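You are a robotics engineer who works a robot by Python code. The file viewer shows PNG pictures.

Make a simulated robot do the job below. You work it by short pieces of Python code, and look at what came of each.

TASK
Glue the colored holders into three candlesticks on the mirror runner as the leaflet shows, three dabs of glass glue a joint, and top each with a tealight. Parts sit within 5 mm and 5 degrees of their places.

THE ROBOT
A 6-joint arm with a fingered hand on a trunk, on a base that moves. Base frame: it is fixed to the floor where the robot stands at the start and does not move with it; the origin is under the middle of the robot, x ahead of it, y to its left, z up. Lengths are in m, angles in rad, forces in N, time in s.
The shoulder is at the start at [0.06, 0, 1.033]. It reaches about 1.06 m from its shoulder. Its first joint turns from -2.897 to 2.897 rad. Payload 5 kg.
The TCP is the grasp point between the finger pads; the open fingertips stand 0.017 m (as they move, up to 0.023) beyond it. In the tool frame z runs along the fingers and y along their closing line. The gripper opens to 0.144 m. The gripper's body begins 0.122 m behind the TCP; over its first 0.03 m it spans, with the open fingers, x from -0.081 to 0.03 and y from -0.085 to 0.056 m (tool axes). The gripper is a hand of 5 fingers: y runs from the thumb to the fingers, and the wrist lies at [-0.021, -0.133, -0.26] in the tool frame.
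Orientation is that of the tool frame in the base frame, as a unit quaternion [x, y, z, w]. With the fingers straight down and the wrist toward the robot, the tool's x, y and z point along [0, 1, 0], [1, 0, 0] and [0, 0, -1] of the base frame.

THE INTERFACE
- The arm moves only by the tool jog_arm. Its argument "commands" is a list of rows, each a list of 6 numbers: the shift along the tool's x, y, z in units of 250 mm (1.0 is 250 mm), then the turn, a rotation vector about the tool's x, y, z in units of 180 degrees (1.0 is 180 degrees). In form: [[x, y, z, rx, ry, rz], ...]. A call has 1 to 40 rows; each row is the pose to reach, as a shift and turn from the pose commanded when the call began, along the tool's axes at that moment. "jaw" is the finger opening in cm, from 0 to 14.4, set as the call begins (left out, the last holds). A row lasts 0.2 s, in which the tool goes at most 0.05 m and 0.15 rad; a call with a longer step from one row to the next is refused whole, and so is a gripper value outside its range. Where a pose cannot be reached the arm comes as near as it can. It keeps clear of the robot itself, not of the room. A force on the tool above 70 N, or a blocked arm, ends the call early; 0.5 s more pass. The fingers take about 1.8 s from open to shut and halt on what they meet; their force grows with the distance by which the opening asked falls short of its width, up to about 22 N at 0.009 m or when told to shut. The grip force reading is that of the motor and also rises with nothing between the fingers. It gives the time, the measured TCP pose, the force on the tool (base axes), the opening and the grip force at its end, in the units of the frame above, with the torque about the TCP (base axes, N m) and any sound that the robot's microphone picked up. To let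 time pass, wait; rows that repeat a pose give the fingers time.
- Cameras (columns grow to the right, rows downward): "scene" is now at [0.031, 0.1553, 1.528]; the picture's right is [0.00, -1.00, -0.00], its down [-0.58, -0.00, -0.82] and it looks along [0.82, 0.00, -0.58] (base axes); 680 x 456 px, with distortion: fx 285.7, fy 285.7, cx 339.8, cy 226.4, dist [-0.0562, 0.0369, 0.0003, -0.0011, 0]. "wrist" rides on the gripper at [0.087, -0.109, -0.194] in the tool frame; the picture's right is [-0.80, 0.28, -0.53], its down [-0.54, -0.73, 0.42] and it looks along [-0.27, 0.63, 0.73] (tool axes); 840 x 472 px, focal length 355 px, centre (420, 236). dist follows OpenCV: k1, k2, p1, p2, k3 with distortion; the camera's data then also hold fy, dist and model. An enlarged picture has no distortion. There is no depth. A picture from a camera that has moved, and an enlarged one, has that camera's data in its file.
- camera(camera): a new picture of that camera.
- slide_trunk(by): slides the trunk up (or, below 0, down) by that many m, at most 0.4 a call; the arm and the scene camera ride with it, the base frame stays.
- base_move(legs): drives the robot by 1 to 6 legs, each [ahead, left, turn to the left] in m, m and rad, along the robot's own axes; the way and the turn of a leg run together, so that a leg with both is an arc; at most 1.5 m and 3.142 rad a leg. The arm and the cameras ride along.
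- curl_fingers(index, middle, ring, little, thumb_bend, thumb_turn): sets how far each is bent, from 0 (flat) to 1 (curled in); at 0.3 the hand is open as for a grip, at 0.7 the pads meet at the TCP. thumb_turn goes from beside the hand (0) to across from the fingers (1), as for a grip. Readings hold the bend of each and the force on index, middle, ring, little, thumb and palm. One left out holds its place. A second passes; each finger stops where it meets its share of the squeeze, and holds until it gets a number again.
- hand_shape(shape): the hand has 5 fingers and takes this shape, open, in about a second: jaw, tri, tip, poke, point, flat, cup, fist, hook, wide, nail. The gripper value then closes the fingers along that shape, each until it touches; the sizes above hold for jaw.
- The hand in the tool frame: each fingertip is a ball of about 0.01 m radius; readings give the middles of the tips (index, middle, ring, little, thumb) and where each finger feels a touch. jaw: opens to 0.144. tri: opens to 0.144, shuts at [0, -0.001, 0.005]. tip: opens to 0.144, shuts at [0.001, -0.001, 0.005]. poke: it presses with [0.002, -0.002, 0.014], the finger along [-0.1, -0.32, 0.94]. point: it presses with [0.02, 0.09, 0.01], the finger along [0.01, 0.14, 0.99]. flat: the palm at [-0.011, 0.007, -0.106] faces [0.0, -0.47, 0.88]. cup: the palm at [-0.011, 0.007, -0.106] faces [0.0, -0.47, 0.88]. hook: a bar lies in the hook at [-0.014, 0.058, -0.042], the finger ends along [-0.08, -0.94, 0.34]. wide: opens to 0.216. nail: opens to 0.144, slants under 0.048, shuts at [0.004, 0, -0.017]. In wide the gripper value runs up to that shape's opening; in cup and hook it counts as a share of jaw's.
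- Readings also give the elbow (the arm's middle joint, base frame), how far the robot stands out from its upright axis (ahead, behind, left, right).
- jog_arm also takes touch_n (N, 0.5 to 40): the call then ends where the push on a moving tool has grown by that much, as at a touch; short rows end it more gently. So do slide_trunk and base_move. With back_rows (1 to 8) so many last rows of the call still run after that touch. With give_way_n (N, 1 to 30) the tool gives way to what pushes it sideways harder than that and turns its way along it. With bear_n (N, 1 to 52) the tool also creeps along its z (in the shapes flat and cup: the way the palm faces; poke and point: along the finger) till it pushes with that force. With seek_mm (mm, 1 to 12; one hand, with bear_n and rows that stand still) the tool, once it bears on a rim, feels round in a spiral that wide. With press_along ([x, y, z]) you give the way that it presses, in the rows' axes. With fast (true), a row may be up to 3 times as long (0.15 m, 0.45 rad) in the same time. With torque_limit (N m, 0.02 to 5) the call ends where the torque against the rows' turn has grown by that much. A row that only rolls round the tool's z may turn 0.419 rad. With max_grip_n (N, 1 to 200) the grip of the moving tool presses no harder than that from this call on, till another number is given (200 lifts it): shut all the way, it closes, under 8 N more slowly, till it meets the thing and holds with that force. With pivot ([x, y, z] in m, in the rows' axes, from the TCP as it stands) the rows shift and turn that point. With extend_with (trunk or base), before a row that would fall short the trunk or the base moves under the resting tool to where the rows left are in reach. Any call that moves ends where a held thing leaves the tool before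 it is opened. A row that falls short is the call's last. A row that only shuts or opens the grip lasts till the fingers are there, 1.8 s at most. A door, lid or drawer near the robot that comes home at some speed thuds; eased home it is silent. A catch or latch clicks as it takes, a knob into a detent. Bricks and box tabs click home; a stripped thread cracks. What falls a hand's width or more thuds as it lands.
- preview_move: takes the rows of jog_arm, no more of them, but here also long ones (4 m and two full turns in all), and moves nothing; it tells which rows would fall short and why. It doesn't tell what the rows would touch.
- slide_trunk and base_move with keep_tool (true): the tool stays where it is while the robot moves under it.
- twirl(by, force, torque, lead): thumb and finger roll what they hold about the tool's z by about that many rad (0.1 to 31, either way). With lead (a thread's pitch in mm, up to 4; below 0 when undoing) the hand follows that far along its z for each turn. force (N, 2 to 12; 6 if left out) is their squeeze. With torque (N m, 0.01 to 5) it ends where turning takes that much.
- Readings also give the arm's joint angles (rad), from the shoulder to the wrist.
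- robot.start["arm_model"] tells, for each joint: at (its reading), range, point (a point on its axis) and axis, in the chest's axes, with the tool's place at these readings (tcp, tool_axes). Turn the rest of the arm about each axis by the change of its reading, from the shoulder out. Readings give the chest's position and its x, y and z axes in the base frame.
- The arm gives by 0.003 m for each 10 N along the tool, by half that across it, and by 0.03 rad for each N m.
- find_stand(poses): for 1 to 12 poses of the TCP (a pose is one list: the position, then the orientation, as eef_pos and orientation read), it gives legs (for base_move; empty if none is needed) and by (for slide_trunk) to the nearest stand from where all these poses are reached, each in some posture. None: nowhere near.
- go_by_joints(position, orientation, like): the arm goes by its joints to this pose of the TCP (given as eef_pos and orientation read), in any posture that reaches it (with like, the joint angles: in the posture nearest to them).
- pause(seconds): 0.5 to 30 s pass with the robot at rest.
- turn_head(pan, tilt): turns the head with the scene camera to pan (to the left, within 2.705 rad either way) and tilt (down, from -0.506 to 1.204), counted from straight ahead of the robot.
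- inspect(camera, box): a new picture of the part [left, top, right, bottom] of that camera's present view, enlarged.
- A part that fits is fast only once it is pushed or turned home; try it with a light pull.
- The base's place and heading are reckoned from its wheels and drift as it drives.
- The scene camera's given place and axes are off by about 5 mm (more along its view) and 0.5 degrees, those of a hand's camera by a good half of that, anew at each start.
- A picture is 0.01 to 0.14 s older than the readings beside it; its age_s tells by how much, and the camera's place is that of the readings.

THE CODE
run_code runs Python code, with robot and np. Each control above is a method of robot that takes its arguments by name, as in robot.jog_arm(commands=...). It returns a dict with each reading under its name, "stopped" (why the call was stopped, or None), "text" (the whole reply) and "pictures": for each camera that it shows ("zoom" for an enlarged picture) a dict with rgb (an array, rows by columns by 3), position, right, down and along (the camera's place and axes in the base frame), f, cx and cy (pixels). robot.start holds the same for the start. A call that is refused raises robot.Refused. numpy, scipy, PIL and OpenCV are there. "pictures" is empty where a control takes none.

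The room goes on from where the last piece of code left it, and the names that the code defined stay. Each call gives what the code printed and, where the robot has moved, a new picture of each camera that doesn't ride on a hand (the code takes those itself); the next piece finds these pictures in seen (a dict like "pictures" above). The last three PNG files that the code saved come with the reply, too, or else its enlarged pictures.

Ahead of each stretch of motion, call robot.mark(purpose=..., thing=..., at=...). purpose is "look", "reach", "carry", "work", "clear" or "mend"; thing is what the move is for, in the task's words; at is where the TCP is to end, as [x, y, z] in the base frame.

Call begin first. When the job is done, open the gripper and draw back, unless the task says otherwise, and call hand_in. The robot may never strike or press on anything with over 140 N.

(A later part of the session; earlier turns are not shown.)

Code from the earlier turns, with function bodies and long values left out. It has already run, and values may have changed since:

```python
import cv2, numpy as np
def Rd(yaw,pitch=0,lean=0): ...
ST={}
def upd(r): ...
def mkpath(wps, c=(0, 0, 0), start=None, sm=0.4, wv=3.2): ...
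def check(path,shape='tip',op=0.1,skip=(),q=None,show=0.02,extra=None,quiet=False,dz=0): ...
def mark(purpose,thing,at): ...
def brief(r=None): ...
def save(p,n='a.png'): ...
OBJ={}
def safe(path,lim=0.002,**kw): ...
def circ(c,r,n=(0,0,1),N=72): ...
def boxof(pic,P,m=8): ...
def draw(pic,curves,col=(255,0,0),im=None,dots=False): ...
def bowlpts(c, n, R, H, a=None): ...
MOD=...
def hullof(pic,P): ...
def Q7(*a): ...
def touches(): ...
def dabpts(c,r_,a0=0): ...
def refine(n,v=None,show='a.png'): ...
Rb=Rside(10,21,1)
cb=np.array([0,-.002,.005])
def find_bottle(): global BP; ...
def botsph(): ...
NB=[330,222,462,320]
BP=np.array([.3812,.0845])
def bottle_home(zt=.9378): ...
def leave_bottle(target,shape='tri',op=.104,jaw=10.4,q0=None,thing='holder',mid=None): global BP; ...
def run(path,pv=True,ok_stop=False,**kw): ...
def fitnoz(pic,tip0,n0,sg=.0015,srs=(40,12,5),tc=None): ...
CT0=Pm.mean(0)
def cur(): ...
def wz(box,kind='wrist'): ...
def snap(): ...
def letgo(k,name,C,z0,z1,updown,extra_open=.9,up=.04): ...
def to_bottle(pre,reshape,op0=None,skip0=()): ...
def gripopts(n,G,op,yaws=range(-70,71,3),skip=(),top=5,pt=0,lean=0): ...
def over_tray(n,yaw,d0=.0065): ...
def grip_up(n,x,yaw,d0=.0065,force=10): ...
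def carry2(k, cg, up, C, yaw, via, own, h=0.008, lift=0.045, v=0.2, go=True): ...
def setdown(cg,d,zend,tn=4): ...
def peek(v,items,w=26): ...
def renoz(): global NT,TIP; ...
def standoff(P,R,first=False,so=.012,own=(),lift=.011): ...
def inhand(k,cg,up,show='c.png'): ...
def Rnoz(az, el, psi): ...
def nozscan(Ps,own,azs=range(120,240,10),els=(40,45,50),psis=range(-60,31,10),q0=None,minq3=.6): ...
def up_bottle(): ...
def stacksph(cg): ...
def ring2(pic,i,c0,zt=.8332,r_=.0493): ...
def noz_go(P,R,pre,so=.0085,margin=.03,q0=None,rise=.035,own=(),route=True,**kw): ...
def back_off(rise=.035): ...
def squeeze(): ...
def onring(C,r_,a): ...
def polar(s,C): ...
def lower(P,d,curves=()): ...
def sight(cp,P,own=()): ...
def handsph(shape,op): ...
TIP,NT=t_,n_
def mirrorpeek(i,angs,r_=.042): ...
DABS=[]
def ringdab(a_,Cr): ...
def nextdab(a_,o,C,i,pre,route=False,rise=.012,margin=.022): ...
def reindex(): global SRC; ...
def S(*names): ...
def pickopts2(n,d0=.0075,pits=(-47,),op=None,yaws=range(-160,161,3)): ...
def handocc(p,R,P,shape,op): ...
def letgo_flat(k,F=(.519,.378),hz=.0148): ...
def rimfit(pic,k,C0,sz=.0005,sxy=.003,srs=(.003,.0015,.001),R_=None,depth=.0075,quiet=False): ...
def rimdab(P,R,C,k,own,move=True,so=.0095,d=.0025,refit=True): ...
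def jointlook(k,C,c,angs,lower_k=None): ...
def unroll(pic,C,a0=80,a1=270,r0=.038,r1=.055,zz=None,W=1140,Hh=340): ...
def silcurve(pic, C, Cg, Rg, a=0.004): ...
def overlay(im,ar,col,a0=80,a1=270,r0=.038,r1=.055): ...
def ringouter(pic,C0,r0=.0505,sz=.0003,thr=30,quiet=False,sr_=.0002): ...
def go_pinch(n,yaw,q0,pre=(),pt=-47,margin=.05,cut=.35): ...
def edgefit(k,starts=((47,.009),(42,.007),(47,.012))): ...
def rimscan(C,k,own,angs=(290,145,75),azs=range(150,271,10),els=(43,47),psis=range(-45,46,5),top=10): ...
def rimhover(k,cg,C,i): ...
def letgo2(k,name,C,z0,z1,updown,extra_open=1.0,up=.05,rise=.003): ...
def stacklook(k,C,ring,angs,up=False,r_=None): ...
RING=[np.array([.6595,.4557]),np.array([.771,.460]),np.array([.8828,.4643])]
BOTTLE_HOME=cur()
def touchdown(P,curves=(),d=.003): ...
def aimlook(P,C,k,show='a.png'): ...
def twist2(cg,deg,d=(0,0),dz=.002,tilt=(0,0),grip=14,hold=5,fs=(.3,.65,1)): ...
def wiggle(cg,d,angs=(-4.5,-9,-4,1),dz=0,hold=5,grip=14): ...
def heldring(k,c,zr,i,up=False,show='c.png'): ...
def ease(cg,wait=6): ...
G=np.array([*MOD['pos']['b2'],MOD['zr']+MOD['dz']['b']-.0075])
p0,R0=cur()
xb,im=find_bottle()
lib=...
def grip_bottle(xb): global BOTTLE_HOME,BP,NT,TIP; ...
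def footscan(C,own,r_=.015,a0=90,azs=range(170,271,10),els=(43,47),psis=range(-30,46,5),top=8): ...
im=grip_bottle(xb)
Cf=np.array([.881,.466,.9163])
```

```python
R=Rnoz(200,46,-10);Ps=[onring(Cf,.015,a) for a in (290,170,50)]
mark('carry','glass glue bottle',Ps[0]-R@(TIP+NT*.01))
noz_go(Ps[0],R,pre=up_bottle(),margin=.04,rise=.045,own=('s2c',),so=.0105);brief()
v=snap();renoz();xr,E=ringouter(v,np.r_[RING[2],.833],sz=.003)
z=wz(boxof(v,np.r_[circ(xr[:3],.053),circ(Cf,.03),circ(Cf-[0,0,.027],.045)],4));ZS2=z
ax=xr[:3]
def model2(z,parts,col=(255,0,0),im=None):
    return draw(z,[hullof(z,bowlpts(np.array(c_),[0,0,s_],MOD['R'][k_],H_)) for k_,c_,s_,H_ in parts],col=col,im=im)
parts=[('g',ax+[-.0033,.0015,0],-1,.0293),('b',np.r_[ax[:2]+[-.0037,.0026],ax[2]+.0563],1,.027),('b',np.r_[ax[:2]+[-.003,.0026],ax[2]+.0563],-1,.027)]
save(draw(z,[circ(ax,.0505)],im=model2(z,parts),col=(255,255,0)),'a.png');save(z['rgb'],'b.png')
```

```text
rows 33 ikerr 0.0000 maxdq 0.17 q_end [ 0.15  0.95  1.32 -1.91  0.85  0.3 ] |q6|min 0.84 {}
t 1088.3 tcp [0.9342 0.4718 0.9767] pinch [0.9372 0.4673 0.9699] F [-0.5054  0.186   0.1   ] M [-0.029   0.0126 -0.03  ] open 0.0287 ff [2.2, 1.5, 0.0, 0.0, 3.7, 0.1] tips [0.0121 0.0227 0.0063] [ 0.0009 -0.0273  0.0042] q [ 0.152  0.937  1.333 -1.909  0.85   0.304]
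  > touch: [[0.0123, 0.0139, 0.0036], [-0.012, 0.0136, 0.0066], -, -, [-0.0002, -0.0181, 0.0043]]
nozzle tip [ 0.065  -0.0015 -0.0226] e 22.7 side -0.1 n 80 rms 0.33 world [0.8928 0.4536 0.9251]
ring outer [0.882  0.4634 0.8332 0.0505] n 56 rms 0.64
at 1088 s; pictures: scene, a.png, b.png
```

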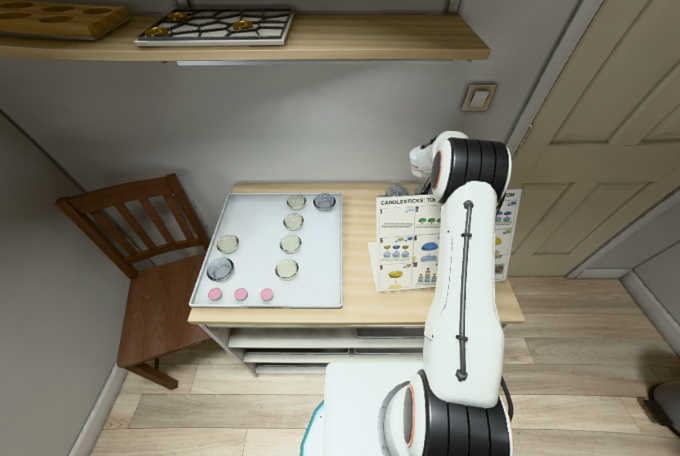

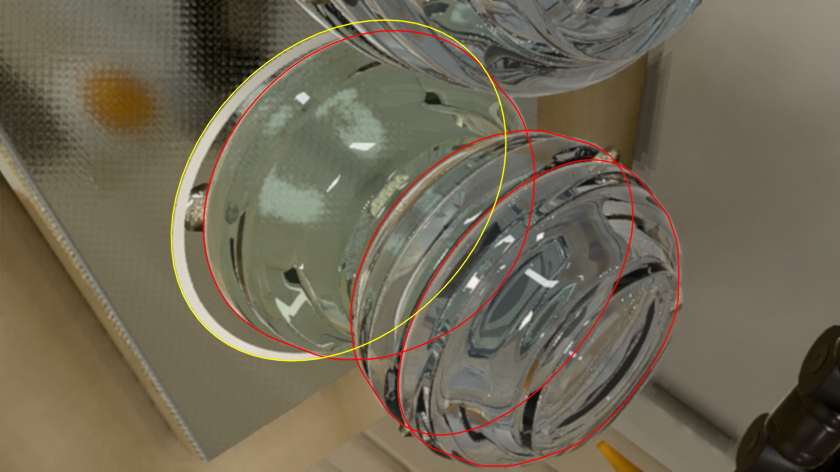

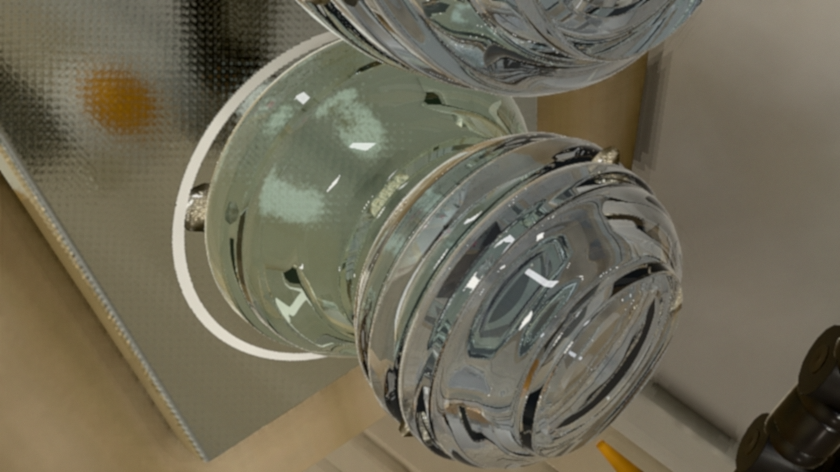

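```python
lib='''
def footdabs(Cf,R,own,angs=(290,170,50),r_=.015,d=.0022,start=0,so=.0085):
    ims=[];Cf=np.array(Cf,float)
    for i,a in enumerate(angs):
        if i<start: continue
        P=onring(Cf,r_,a)
        if i: standoff(P,R,False,so=so,own=own,lift=.009)
        squeeze();im,s,z=touchdown(P,[circ(Cf,.0243)],d=d);ims.append(cv2.resize(im,(560,315)))
        if s is None: break
        polar(s,Cf)
    while len(ims)<4: ims.append(ims[0]*0)
    save(np.vstack([np.hstack(ims[:2]),np.hstack(ims[2:])]),'a.png');return i,s
'''
open('/workdir/lib75.py','w').write(lib);exec(lib)
Cf=np.array([.880,.4652,.9166]);DABS.clear();mark('work','glass glue on blue holder',cur()[0])
print(footdabs(Cf,R,('s2c',)))
```

```text
nozzle tip [ 0.0643 -0.0003 -0.0232] e 23.6 side 0.4 n 80 rms 0.26 world [0.8925 0.4551 0.9255]
  off axis mm [ 0.7 -1.3 -0.3]
t 1090.0 tip-P [2.2 2.1 0.1] F [0.4, 0.07, -0.13]
  dab seen, area 3341 off mm [2.9 1.4 0. ]
  r 15.0 angle -57
nozzle tip [ 0.0644 -0.0005 -0.0247] e 24.2 side 0.8 n 80 rms 0.35 world [0.8687 0.4688 0.924 ]
  off axis mm [ 1.8  0.6 -2. ]
t 1093.1 tip-P [1.5 1.8 2.2] F [0.12, -0.32, -0.62]
  dab seen, area 8387 off mm [ 6.4 -0.9  0. ]
  r 8.5 angle 169
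nozzle tip [ 0.0639 -0.0008 -0.0252] e 24.6 side 0.7 n 80 rms 0.32 world [0.8958 0.4789 0.9226]
  off axis mm [-0.1 -0.3  0.2]
t 1096.2 tip-P [ 0.6 -0.9  2.2] F [0.12, -0.16, -0.88]
  dab seen, area 3024 off mm [3.8 0.9 0. ]
  r 18.2 angle 43
(2, array([0.8934, 0.4776, 0.9166]))
at 1096 s; pictures: scene, a.png
```

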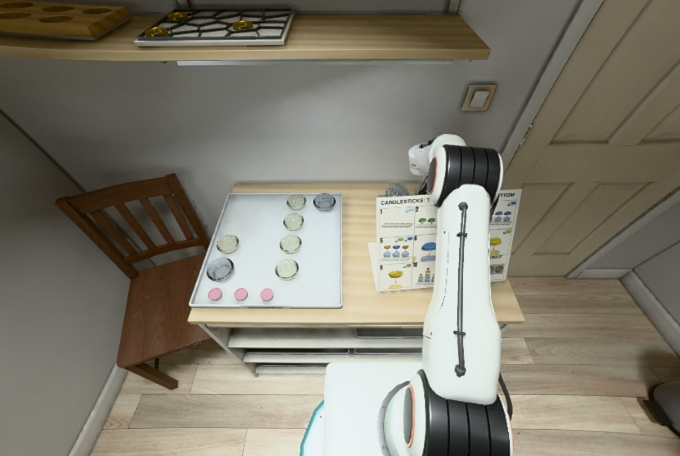

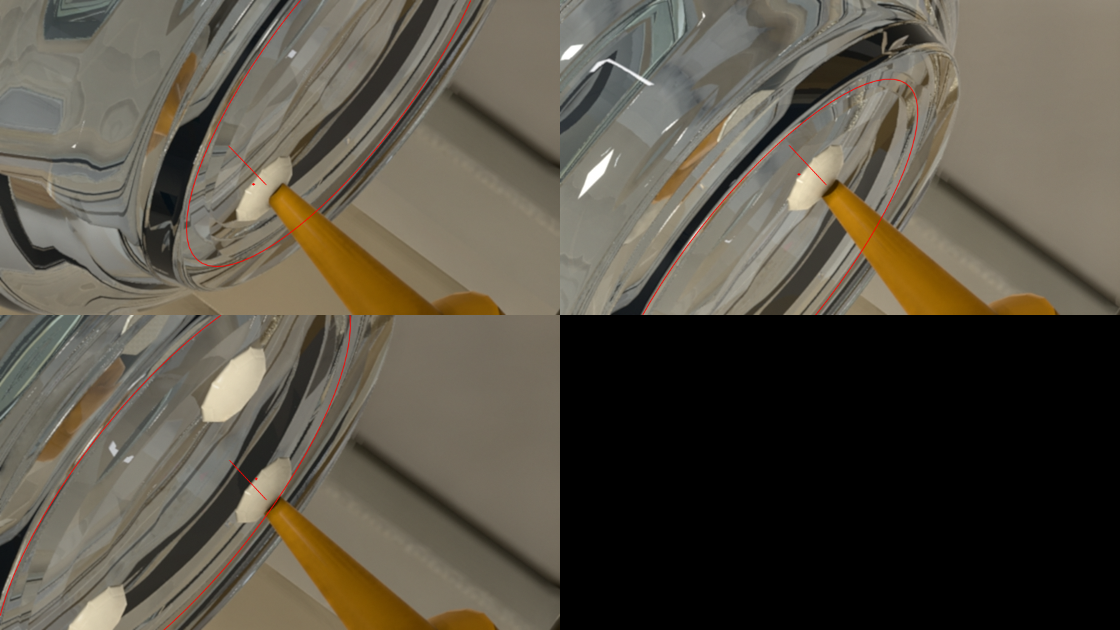

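```python
bottle_home()
leave_bottle(over_tray('y2',-46),op=.0868,jaw=8.7,thing='yellow holder');brief()
x=refine('y2');print('since',ST['r']['time']-DABS[0])
```

```text
stop: stopped in row 3: the force on the tool changed by as much a
bottle tip [0.3826 0.0849 0.9392] t 1106.4
rows 45 ikerr 0.0000 maxdq 0.13 q_end [-0.65  0.94  1.24 -1.11  1.21  1.56] |q6|min 1.21 {}
t 1119.2 tcp [0.274  0.3643 0.8885] pinch [0.2682 0.3682 0.8832] F [ 0.2972 -0.2677  0.    ] M [ 0.0402  0.0446 -0.03  ] open 0.087 ff [0.1, 0.1, 0.0, 0.1, 0.0, 0.0] tips [0.0134 0.0526 0.0057] [ 0.0003 -0.0555  0.0049] q [-0.656  0.929  1.257 -1.114  1.208  1.571]
rest [0.2754 0.3637 0.8561] n [88] rms 0.39
shift mm [ 0.8 -1.7  2.3]
since 29.200000000000045
at 1119 s; pictures: scene, a.png
```

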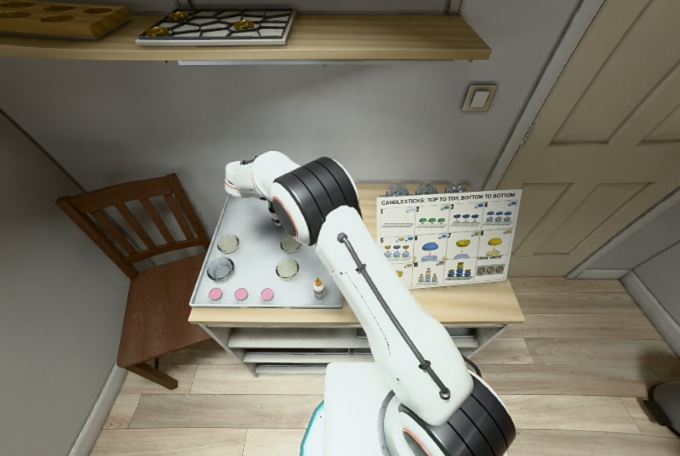

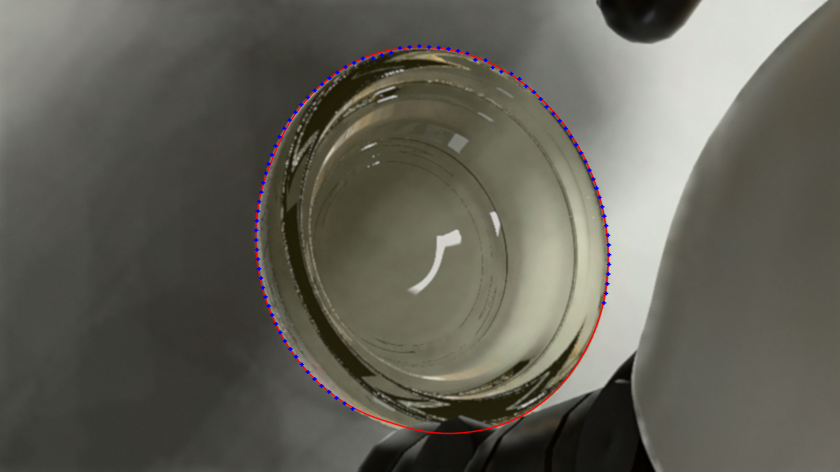

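```python
x[:2]=[.276,.3638];cg=grip_up('y2',x,-46)
if ST['r']['finger forces'][4]<7: upd(robot.jog_arm(commands=[[0]*6]*2,jaw=0,max_grip_n=10));brief();snap()
cg=inhand('y',cg,True);print(cg)
Cy=np.array([.8818,.4648,.9166+.027])
via=[(.42,.40,.93),(.56,.43,.975),(.70,.45,.982),(.80,.46,.982)]
pa=carry2('y',cg,True,Cy,-58,via,'s2c',go=False)
```

```text
rows 5 ikerr 0.0000 maxdq 0.02 q_end [-0.66  0.99  1.25 -1.12  1.17  1.63] |q6|min 1.17 {}
t 1122.9 tcp [0.2748 0.3628 0.8517] pinch [0.2693 0.3653 0.8468] F [ 0.5871 -0.3942  0.4   ] M [0.0416 0.0163 0.01  ] open 0.0671 ff [4.9, 4.2, 0.0, 0.1, 9.3, 0.1] tips [0.0114 0.0424 0.0059] [-0.0002 -0.0469  0.0039] q [-0.658  0.99   1.246 -1.121  1.175  1.627]
  > mean force: [0.2, -0.04, -0.02]
  > touch: [[0.0109, 0.0352, 0.0049], [-0.0121, 0.0353, 0.0051], -, -, [-0.0013, -0.0399, 0.0039]]
cg model [-0.0004  0.0012 -0.0016] seen [-0.0007 -0.001  -0.0016] touch y -0.0018249999999999968
[-0.0005  0.0001 -0.0016]
rows 16 ikerr 0.0000 maxdq 0.10 q_end [ 0.26  0.81  1.25 -0.91  0.82  0.99] |q6|min 0.82 {'s2c': (0.0285, 'held', 15)}
rows 3 ikerr 0.0000 maxdq 0.03 q_end [ 0.27  0.85  1.23 -0.91  0.79  1.01] |q6|min 0.79 {}
at 1123 s; pictures: scene, c.png
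```

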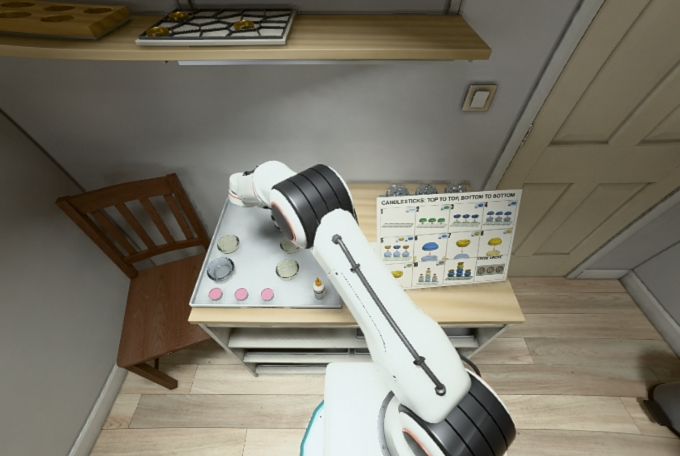

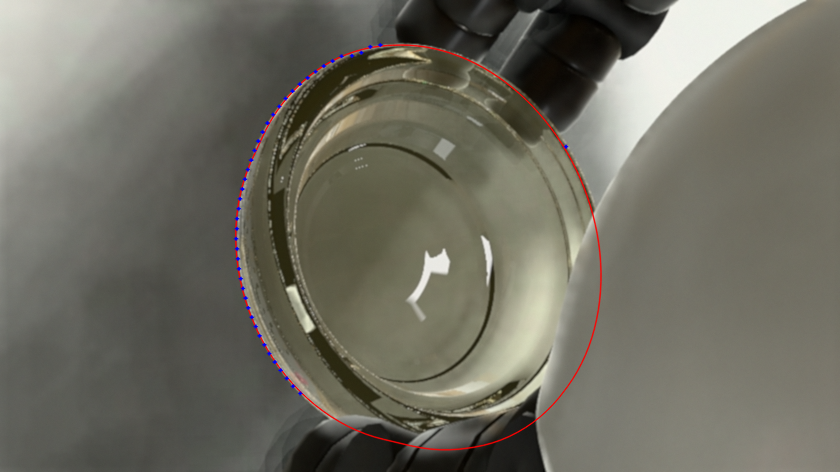

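```python
cg=np.array([-.0007,-.0012,-.0016]);Cy[:2]=[.8815,.4655]
carry2('y',cg,True,Cy,-58,via,'s2c');brief()
v=snap();p,R=cur();c=p+R@cg;print('held by model',c,'since',ST['r']['time']-DABS[0])
xh,xr=heldring('y',c,c[2],2,up=True,show='a.png');print('model-ring',((c-xr[:3])*1000).round(1))
```

```text
rows 16 ikerr 0.0000 maxdq 0.10 q_end [ 0.26  0.81  1.24 -0.91  0.82  0.99] |q6|min 0.82 {'s2c': (0.0285, 'held', 15)}
rows 3 ikerr 0.0000 maxdq 0.03 q_end [ 0.28  0.86  1.22 -0.91  0.79  1.01] |q6|min 0.79 {}
t 1128.2 tcp [0.8822 0.4666 0.9515] pinch [0.8772 0.4705 0.9466] F [-0.6245 -0.2451 -0.9   ] M [-0.0186 -0.0505  0.    ] open 0.0671 ff [4.3, 5.1, 0.0, 0.0, 9.7, 0.1] tips [0.0129 0.043  0.0052] [-0.001  -0.0474  0.0046] q [ 0.271  0.846  1.236 -0.93   0.787  1.031]
  > touch: [[0.0107, 0.0351, 0.0028], [-0.0121, 0.0345, 0.0053], -, -, [-0.0024, -0.0388, 0.0041]]
held by model [0.8817 0.4653 0.9528] since 38.200000000000045
rest [0.8815 0.4652 0.9528] n [46] rms 0.47
holder-ring mm [ -0.6   1.2 119.8] ring [0.8822 0.4641]
model-ring [ -0.4   1.2 119.8]
at 1128 s; pictures: scene, a.png
```

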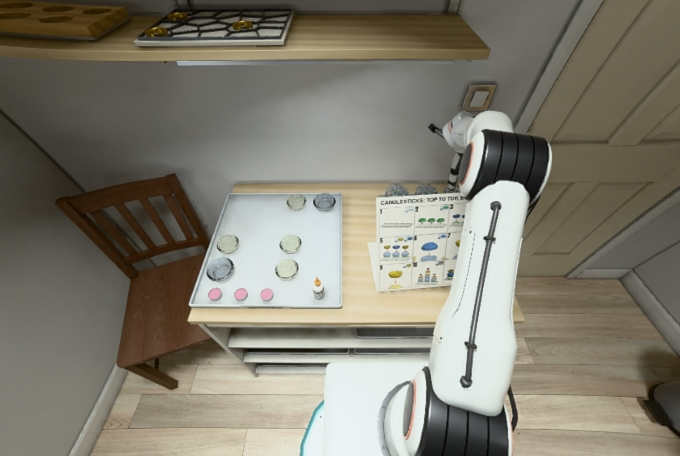

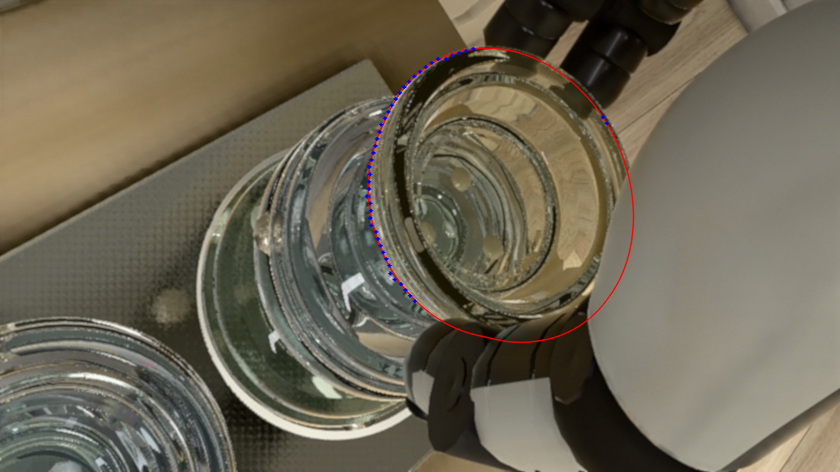

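```python
lib='''
def footlook(k,c,show='b.png'):
    v=snap();z=wz(boxof(v,np.r_[circ(c-[0,0,.027],.028),circ(c-[0,0,.01],.03)],3));save(z['rgb'],show);return z
'''
open('/workdir/lib76.py','w').write(lib);exec(lib)
c,v=setdown(cg,[-.0007,.0002],.9436,tn=5)
z=footlook('y',c);xh,xr=heldring('y',c,c[2],2,up=True,show='a.png')
```

```text
stop: stopped in row 5: the force on the tool changed by as much a
t 1130.0 tcp [0.8825 0.4668 0.9418] pinch [0.8776 0.4707 0.9369] F [-1.2858  0.216   0.    ] M [-0.0372  0.0335 -0.02  ] open 0.0672 ff [4.4, 5.0, 0.0, 0.0, 10.0, 0.0] tips [0.0129 0.043  0.0052] [-0.001  -0.0474  0.0046] q [ 0.269  0.862  1.234 -0.937  0.777  1.049]
  > touch: [[0.0102, 0.0346, 0.004], [-0.0117, 0.0355, 0.0043], -, -, [-0.0025, -0.0383, 0.004]]
  > stopped in row 5: the force on the tool changed by as much as was asked; the commanded pose now lies on the row's line, as far along as the tool got
held by model [0.8814 0.4655 0.9435] since first dab 40.0
rest [0.8791 0.4653 0.9435] n [41] rms 0.66
holder-ring mm [ -3.9   1.4 110.5] ring [0.883  0.4639]
at 1130 s; pictures: scene, b.png, a.png
```

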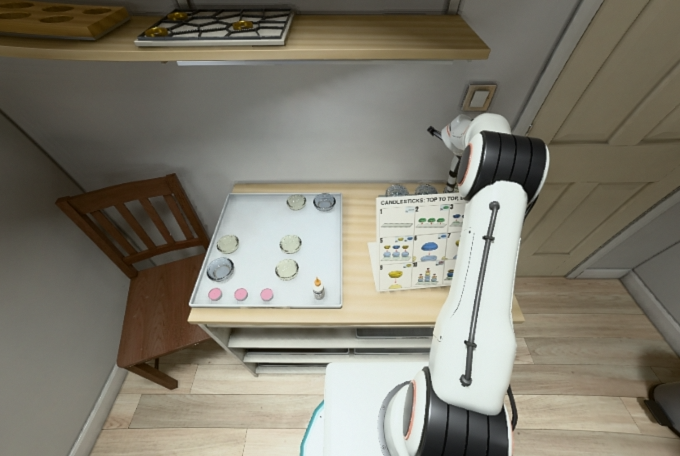

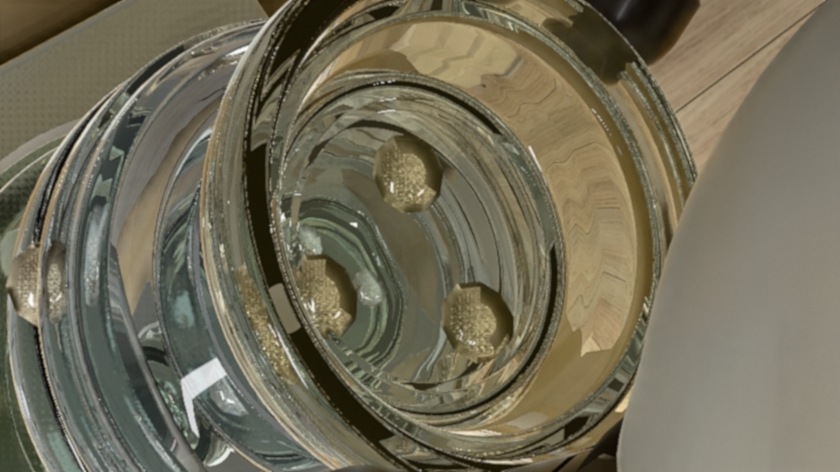

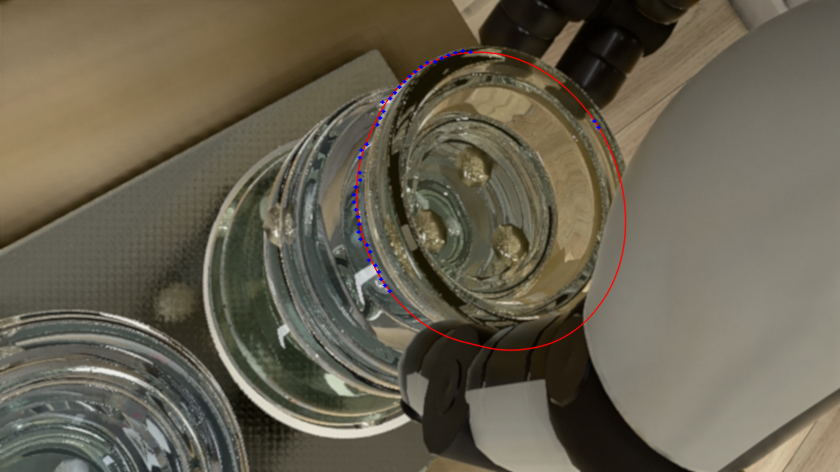

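```python
upd(robot.jog_arm(commands=[[0]*6]*3,jaw=0,max_grip_n=4));print(ST['r']['finger forces'])
pre=letgo('y','s2d',[.8814,.4655],.9166,.9445,1,extra_open=1.1,up=.04)
run(mkpath(pre),pv=False);brief()
v=snap();c=np.array([.8814,.4655,.9438]);z=footlook('y',c);xh,xr=heldring('y',c,c[2],2,up=True,show='a.png')
```

```text
[2.1, 2.8, 0.1, 0.0, 4.1, 0.1]
open 0.0881 [0.1, 0.0, 0.1, 0.0, 0.0, 0.0]
t 1134.0 tcp [0.8819 0.4665 0.9807] pinch [0.8781 0.4713 0.9756] F [-0.8917  0.8031  0.4   ] M [ 0.0491  0.0096 -0.01  ] open 0.0881 ff [0.0, 0.0, 0.0, 0.0, 0.1, 0.0] tips [0.0126 0.0529 0.0055] [-0.0005 -0.0544  0.0046] q [ 0.269  0.812  1.216 -0.902  0.836  0.965]
rest [0.88   0.465  0.9439] n [84] rms 0.58
holder-ring mm [ -2.2   1.3 110.8] ring [0.8822 0.4637]
at 1134 s; pictures: scene, b.png, a.png
```

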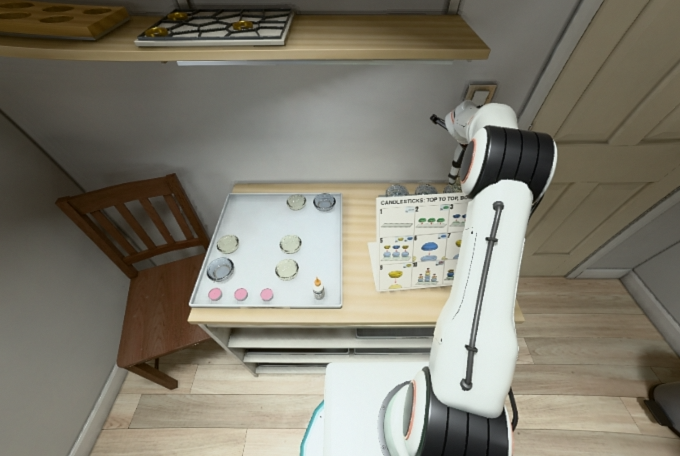

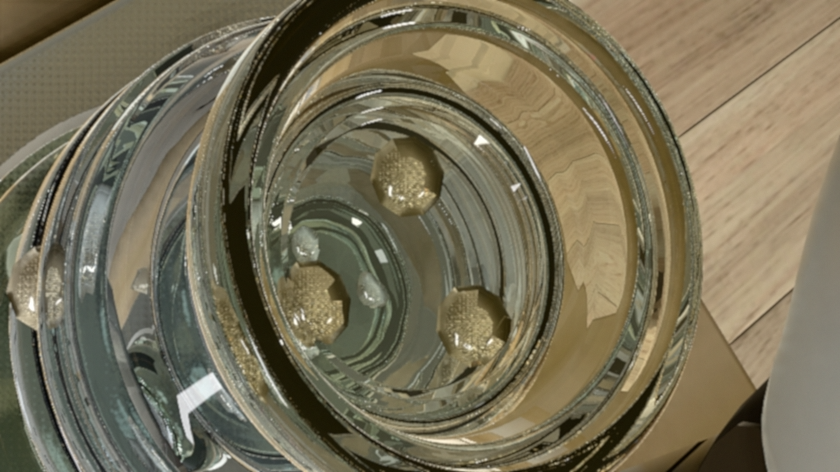

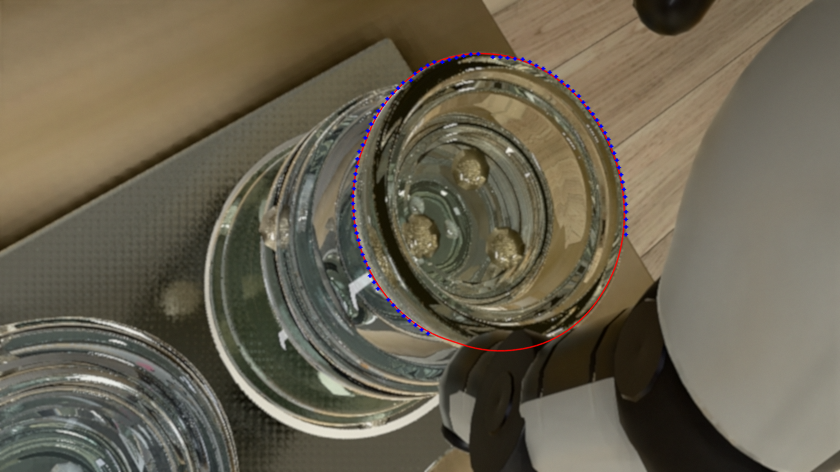

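```python
OBJ['s2d'][:2]=[.8806,.4656]
p0,R0=cur();to_bottle([(p0+[-.012,-.004,.008],R0,.12)],False);brief()
xb,im=find_bottle();save(im,'b.png');assert np.linalg.norm(xb[:2]-BP)<.005
im=grip_bottle(xb);save(im,'a.png')
Cf=np.array([.7685,.4608,.9163]);res=footscan(Cf,('s1c',),top=12,azs=range(150,251,10),psis=range(-45,31,5))
```

```text
rows 21 ikerr 0.0000 maxdq 0.11 q_end [-1.03  0.99  1.17 -1.57  1.98 -0.94] |q6|min 0.86 {}
rows 20 ikerr 0.0000 maxdq 0.09 q_end [-1.39  0.86  2.09 -1.37  1.68 -2.45] |q6|min 1.68 {}
t 1143.8 tcp [0.3752 0.0246 0.9022] pinch [0.376  0.0318 0.9059] F [-0.2303  0.342  -0.7   ] M [ 0.0015 -0.0282  0.02  ] open 0.0638 ff [0.1, 0.0, 0.0, 0.0, 0.0, 0.1] tips [0.0121 0.0418 0.0064] [ 0.     -0.0429  0.0045] q [-1.388  0.862  2.098 -1.368  1.67  -2.442]
bottle [0.3815 0.0871 0.9374] shift mm [-1.1  2.2] 80
off in tool mm [-0.7 -0.6 -0.9]
t 1148.0 tcp [0.3833 0.0828 0.8682] pinch [0.3826 0.0903 0.872 ] F [ 0.5871 -0.3942  0.2   ] M [0.006  0.0216 0.03  ] open 0.0241 ff [2.7, 2.7, 0.0, 0.1, 5.4, 0.0] tips [0.0123 0.022  0.0062] [ 0.     -0.026   0.0047] q [-1.246  0.96   2.03  -1.491  1.623 -2.412]
  > mean force: [-0.06, -0.01, 0.15]
  > touch: [[0.0122, 0.0133, 0.0041], [-0.0122, 0.0141, 0.0052], -, -, [0.0001, -0.0169, 0.0037]]
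nozzle tip [ 0.0655 -0.0018 -0.0216] e 20.8 side -0.5 n 79 rms 0.31 world [0.3823 0.0863 0.938 ]
   ((0.023, 230, 47, 10, 18, 220, [-0.0, 1.0, 1.3, -1.9, 0.9, 0.1]), 0.033)
   ((0.0216, 230, 47, 15, 18, 215, [-0.1, 1.0, 1.2, -1.8, 1.0, -0.1]), 0.033)
   ((0.0208, 230, 43, 10, 22, 220, [-0.0, 1.0, 1.3, -1.7, 0.8, -0.1]), 0.034)
   ((0.0202, 230, 47, 20, 17, 210, [-0.1, 1.1, 1.1, -1.8, 1.1, -0.2]), 0.032)
   ((0.0202, 220, 47, 10, 18, 210, [-0.1, 1.1, 1.1, -1.7, 1.1, -0.1]), 0.033)
   ((0.0202, 220, 47, 5, 19, 215, [-0.0, 1.0, 1.3, -1.8, 0.9, 0.0]), 0.033)
   ((0.0202, 220, 47, 0, 19, 220, [-0.0, 0.9, 1.4, -1.9, 0.8, 0.2]), 0.033)
   ((0.0197, 220, 47, 15, 18, 205, [-0.1, 1.1, 1.0, -1.7, 1.2, -0.3]), 0.031)
   ((0.0193, 230, 43, 15, 21, 215, [-0.0, 1.0, 1.2, -1.7, 0.9, -0.2]), 0.034)
   ((0.0192, 230, 43, 5, 23, 225, [-0.0, 0.9, 1.4, -1.8, 0.7, 0.1]), 0.034)
   ((0.018, 230, 43, 20, 20, 210, [-0.1, 1.1, 1.1, -1.6, 1.1, -0.3]), 0.033)
   ((0.0168, 240, 43, 15, 21, 225, [-0.0, 0.9, 1.4, -1.8, 0.8, -0.0]), 0.034)
at 1148 s; pictures: scene, b.png, a.png
```

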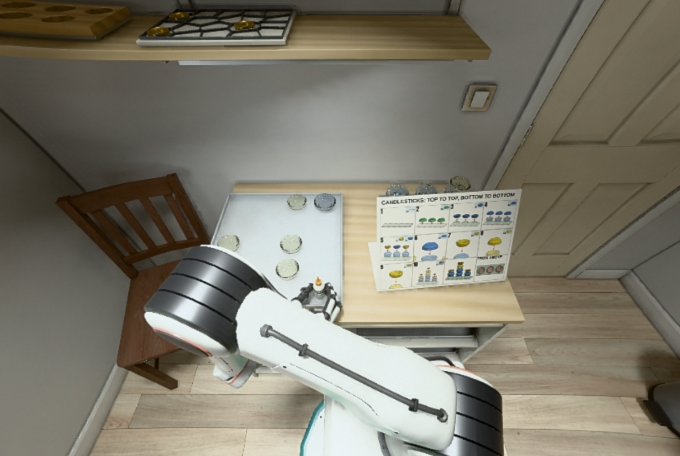

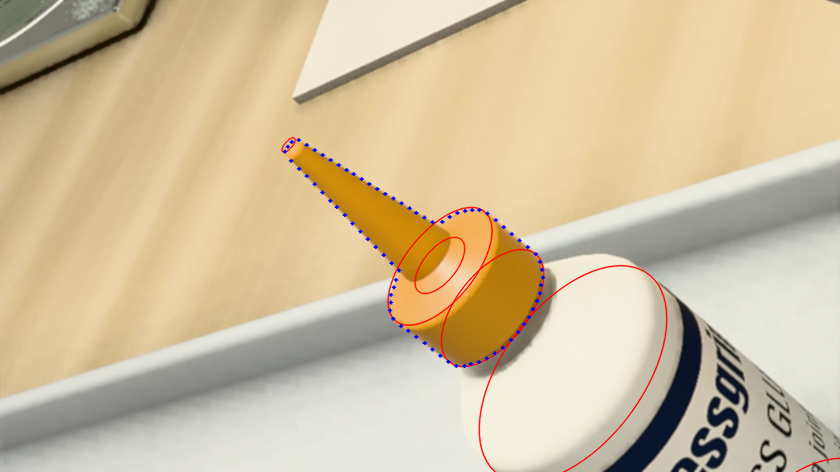

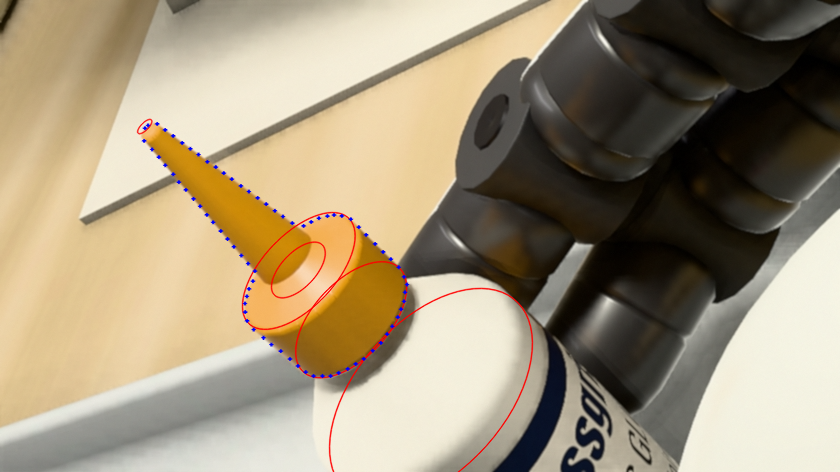

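```python
R=Rnoz(230,47,12);Ps=[onring(Cf,.016,a) for a in (290,170,50)]
for P in Ps: check([(P-R@TIP,R)],'tri',.03,extra=botsph()[1:],skip=('s1c',),q=Q7(0,1,1.3,-1.9,.9,.1),show=.03)
mark('carry','glass glue bottle',Ps[0]-R@(TIP+NT*.01))
noz_go(Ps[0],R,pre=up_bottle(),margin=.04,rise=.045,own=('s1c',),so=.0105);brief()
v=snap();renoz();xr,E=ringouter(v,np.r_[RING[1],.833],sz=.003)
z=wz(boxof(v,np.r_[circ(xr[:3],.053),circ(Cf,.03),circ(Cf-[0,0,.027],.045)],4));ax=xr[:3]
parts=[('g',ax,-1,.0293),('b',np.r_[ax[:2]+[-.0006,.0014],ax[2]+.0563],1,.027),('b',np.r_[ax[:2]+[-.003,.0012],ax[2]+.0563],-1,.027)]
save(draw(z,[circ(ax,.0505),circ(Cf,.0243)],im=model2(z,parts),col=(255,255,0)),'a.png')
```

```text
rows 1 ikerr 0.0000 maxdq 0.13 q_end [-0.04  0.92  1.43 -1.93  0.91  0.1 ] |q6|min 0.91 {'leaflet': (0.0246, 'cam', 0), 's0c': (0.0241, 'iMCP', 0)}
rows 1 ikerr 0.0000 maxdq 0.07 q_end [-0.07  0.96  1.34 -1.87  0.93  0.03] |q6|min 0.93 {'s0c': (0.0285, 'iMCP', 0)}
rows 1 ikerr 0.0000 maxdq 0.08 q_end [-0.03  0.98  1.3  -1.87  0.9   0.02] |q6|min 0.90 {}
rows 30 ikerr 0.0000 maxdq 0.21 q_end [-0.03  0.91  1.41 -1.91  0.9   0.08] |q6|min 0.89 {}
t 1155.2 tcp [0.8046 0.4892 0.9736] pinch [0.8099 0.4842 0.9681] F [ 0.4906  0.0965 -0.1   ] M [-0.0126 -0.029   0.02  ] open 0.0252 ff [2.4, 2.4, 0.0, 0.0, 4.6, 0.0] tips [0.0123 0.022  0.0062] [ 0.0011 -0.0269  0.005 ] q [-0.038  0.911  1.415 -1.915  0.906  0.068]
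  > touch: [[0.0128, 0.0142, 0.0031], [-0.0114, 0.0146, 0.0061], -, -, [-0.0005, -0.0171, 0.0039]]
nozzle tip [ 0.0645 -0.0008 -0.0232] e 22.5 side 0.2 n 80 rms 0.29 world [0.7759 0.4533 0.9232]
ring outer [0.7711 0.4607 0.8323 0.0505] n 68 rms 0.19
at 1155 s; pictures: scene, a.png
```

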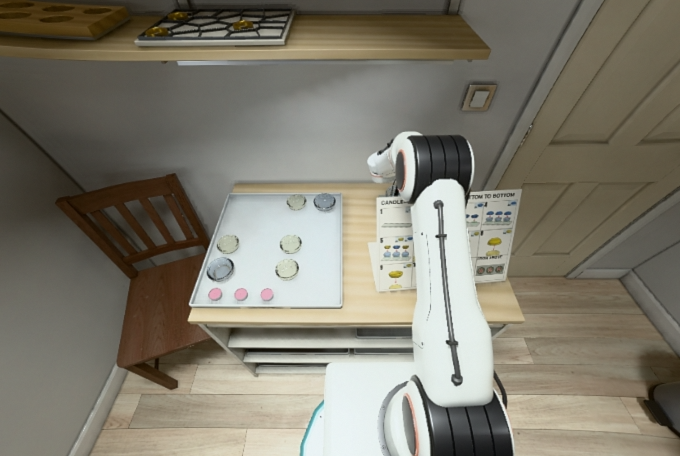

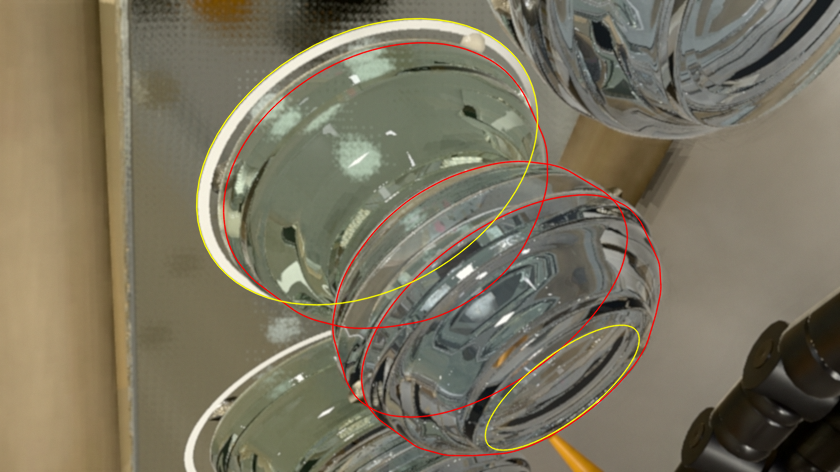

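```python
save(peek(v,[('%d'%a_,onring(np.array([.770,.4615,.8892]),.041,a_)) for a_ in (292,155)]+[('m262',onring(ax,.043,262))],w=16),'b.png')
Cf=np.array([.7692,.4615,.9163]);DABS.clear();mark('work','glass glue on blue holder',cur()[0])
print(footdabs(Cf,R,('s1c',),r_=.016,d=.0024))
```

```text
nozzle tip [ 0.0643 -0.0012 -0.0231] e 22.2 side -0.1 n 80 rms 0.30 world [0.7761 0.453  0.9236]
  off axis mm [ 2.8 -1.7 -0.5]
t 1156.9 tip-P [-0.6  1.5  2.1] F [0.14, 0.23, -0.69]
  dab seen, area 4631 off mm [0.1 1.2 0. ]
  r 14.9 angle -68
nozzle tip [ 0.0645 -0.0005 -0.023 ] e 21.9 side 0.4 n 80 rms 0.29 world [0.7584 0.4689 0.9221]
  off axis mm [-0.9 -0.1  0.6]
t 1160.0 tip-P [0.3 1.6 2.5] F [0.1, 0.09, -0.31]
  dab seen, area 4914 off mm [-0.8  0.3  0. ]
  r 16.8 angle 170
nozzle tip [ 0.064  -0.0006 -0.0237] e 22.6 side 0.3 n 80 rms 0.28 world [0.7846 0.4764 0.9236]
  off axis mm [-0.9  1.9 -0.8]
t 1163.1 tip-P [0.9 3.5 1.8] F [0.01, 0.04, -0.49]
  dab seen, area 4377 off mm [0.5 2.4 0. ]
  r 18.2 angle 54
(2, array([0.78  , 0.4761, 0.9163]))
at 1163 s; pictures: scene, b.png, a.png
```

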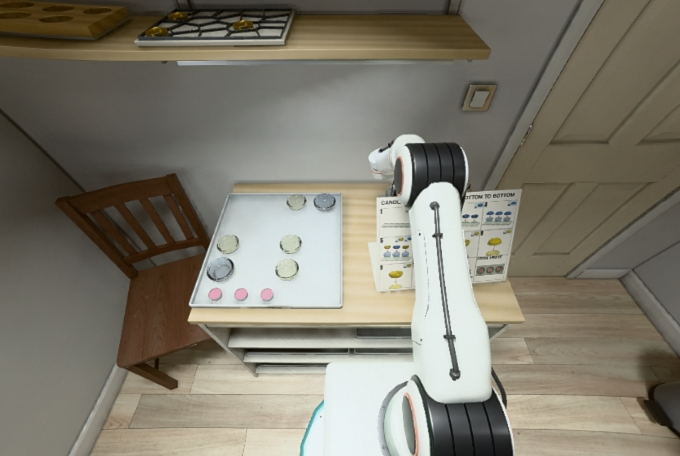

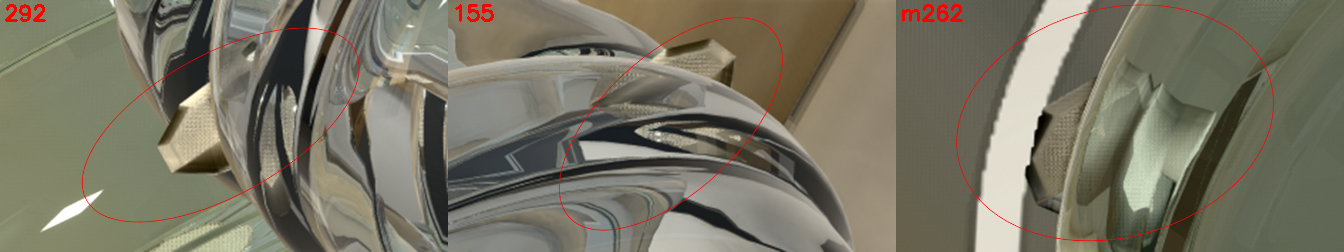

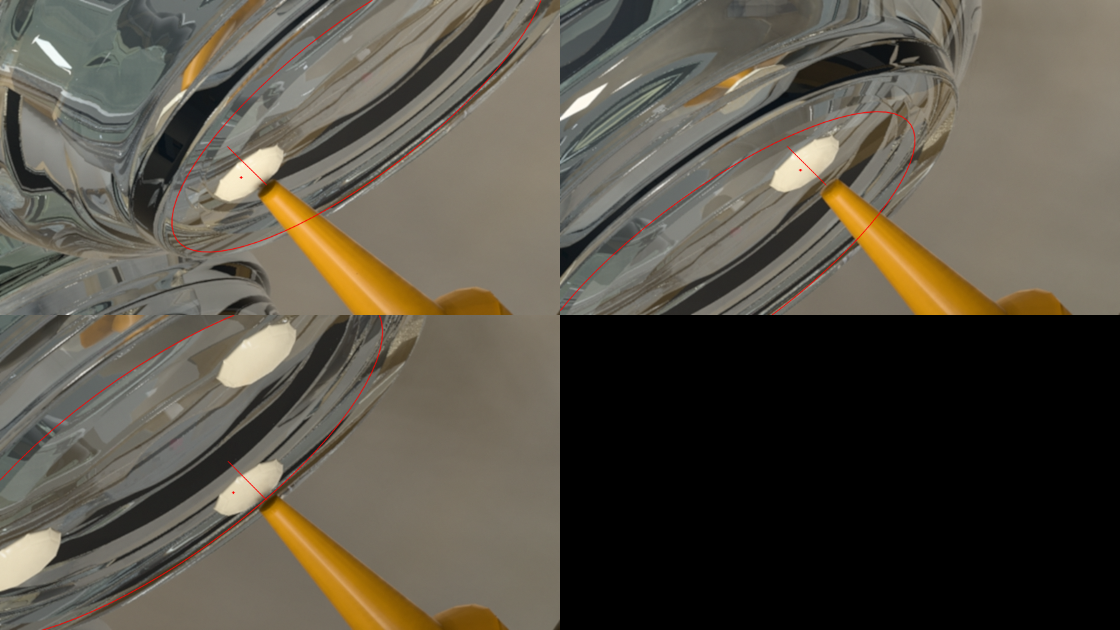

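```python
bottle_home()
leave_bottle(over_tray('b7',-43),op=.0966,jaw=9.7,thing='blue holder');brief()
x=refine('b7');print('since',ST['r']['time']-DABS[0])
```

```text
stop: stopped in row 3: the force on the tool changed by as much a
bottle tip [0.3814 0.0853 0.9375] t 1171.8
rows 45 ikerr 0.0000 maxdq 0.13 q_end [-1.09  1.03  1.07 -1.11  1.56  1.64] |q6|min 1.56 {}
t 1184.2 tcp [0.059  0.1646 0.8884] pinch [0.0532 0.1683 0.8828] F [-0.186  -0.5054 -0.3   ] M [-0.0156  0.0275 -0.02  ] open 0.0984 ff [0.0, 0.1, 0.0, 0.0, 0.0, 0.1] tips [0.0137 0.0577 0.0061] [-0.0003 -0.0603  0.0052] q [-1.089  1.019  1.086 -1.114  1.55   1.656]
rest [0.0598 0.1644 0.8551] n [83] rms 0.57
shift mm [ 2.2 -1.4  1.6]
since 27.299999999999955
at 1184 s; pictures: scene, a.png
```

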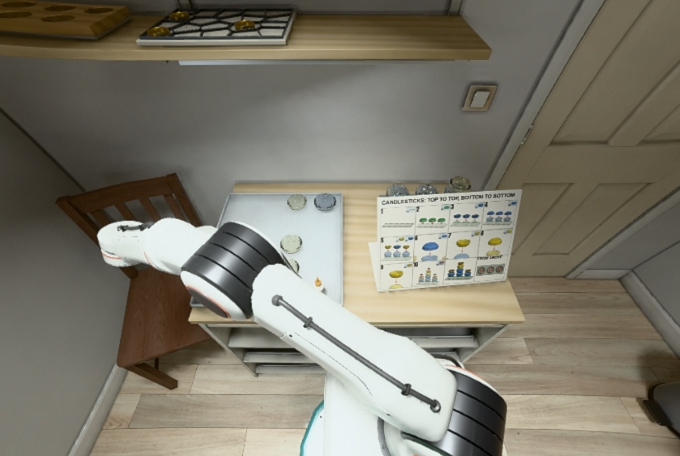

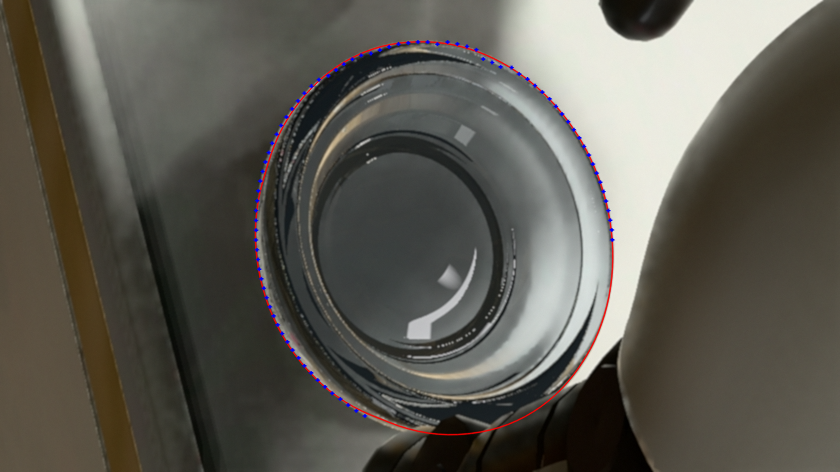

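```python
x[:2]+=[.0003,0];cg0=grip_up('b7',x,-43)
if ST['r']['finger forces'][4]<7: upd(robot.jog_arm(commands=[[0]*6]*2,jaw=0,max_grip_n=10));brief();snap()
cg=inhand('b',cg0,True);cg=cg+(cg-cg0)*.7;print(cg)
Cy=np.array([.7698,.4606,.9163+.027])
via=[(.20,.27,.935),(.40,.38,.965),(.56,.43,.98),(.68,.45,.982)]
pa=carry2('b',cg,True,Cy,-40,via,'s1c',go=False)
```

```text
rows 5 ikerr 0.0000 maxdq 0.02 q_end [-1.08  1.08  1.07 -1.1   1.5   1.7 ] |q6|min 1.50 {}
t 1187.2 tcp [0.0612 0.1647 0.8516] pinch [0.0549 0.1675 0.8467] F [-0.4906 -0.0965  0.1   ] M [ 0.023  -0.0342  0.    ] open 0.0781 ff [4.6, 5.0, 0.0, 0.0, 9.8, 0.0] tips [0.0128 0.0478 0.0058] [ 0.0004 -0.0523  0.004 ] q [-1.084  1.084  1.065 -1.098  1.508  1.689]
  > mean force: [0.07, 0.01, 0.16]
  > touch: [[0.01, 0.0401, 0.0046], [-0.0115, 0.0399, 0.0047], -, -, [-0.0004, -0.0439, 0.0039]]
cg model [ 0.0002 -0.0009 -0.0017] seen [-0.0008 -0.0009 -0.0017] touch y -0.0014500000000000034
[-0.0007 -0.0009 -0.0017]
rows 20 ikerr 0.0000 maxdq 0.10 q_end [ 0.14  0.69  1.46 -0.85  0.62  0.92] |q6|min 0.62 {'s1c': (0.0277, 'held', 19)}
rows 3 ikerr 0.0000 maxdq 0.03 q_end [ 0.16  0.73  1.45 -0.86  0.57  0.95] |q6|min 0.57 {}
at 1187 s; pictures: scene, c.png
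```

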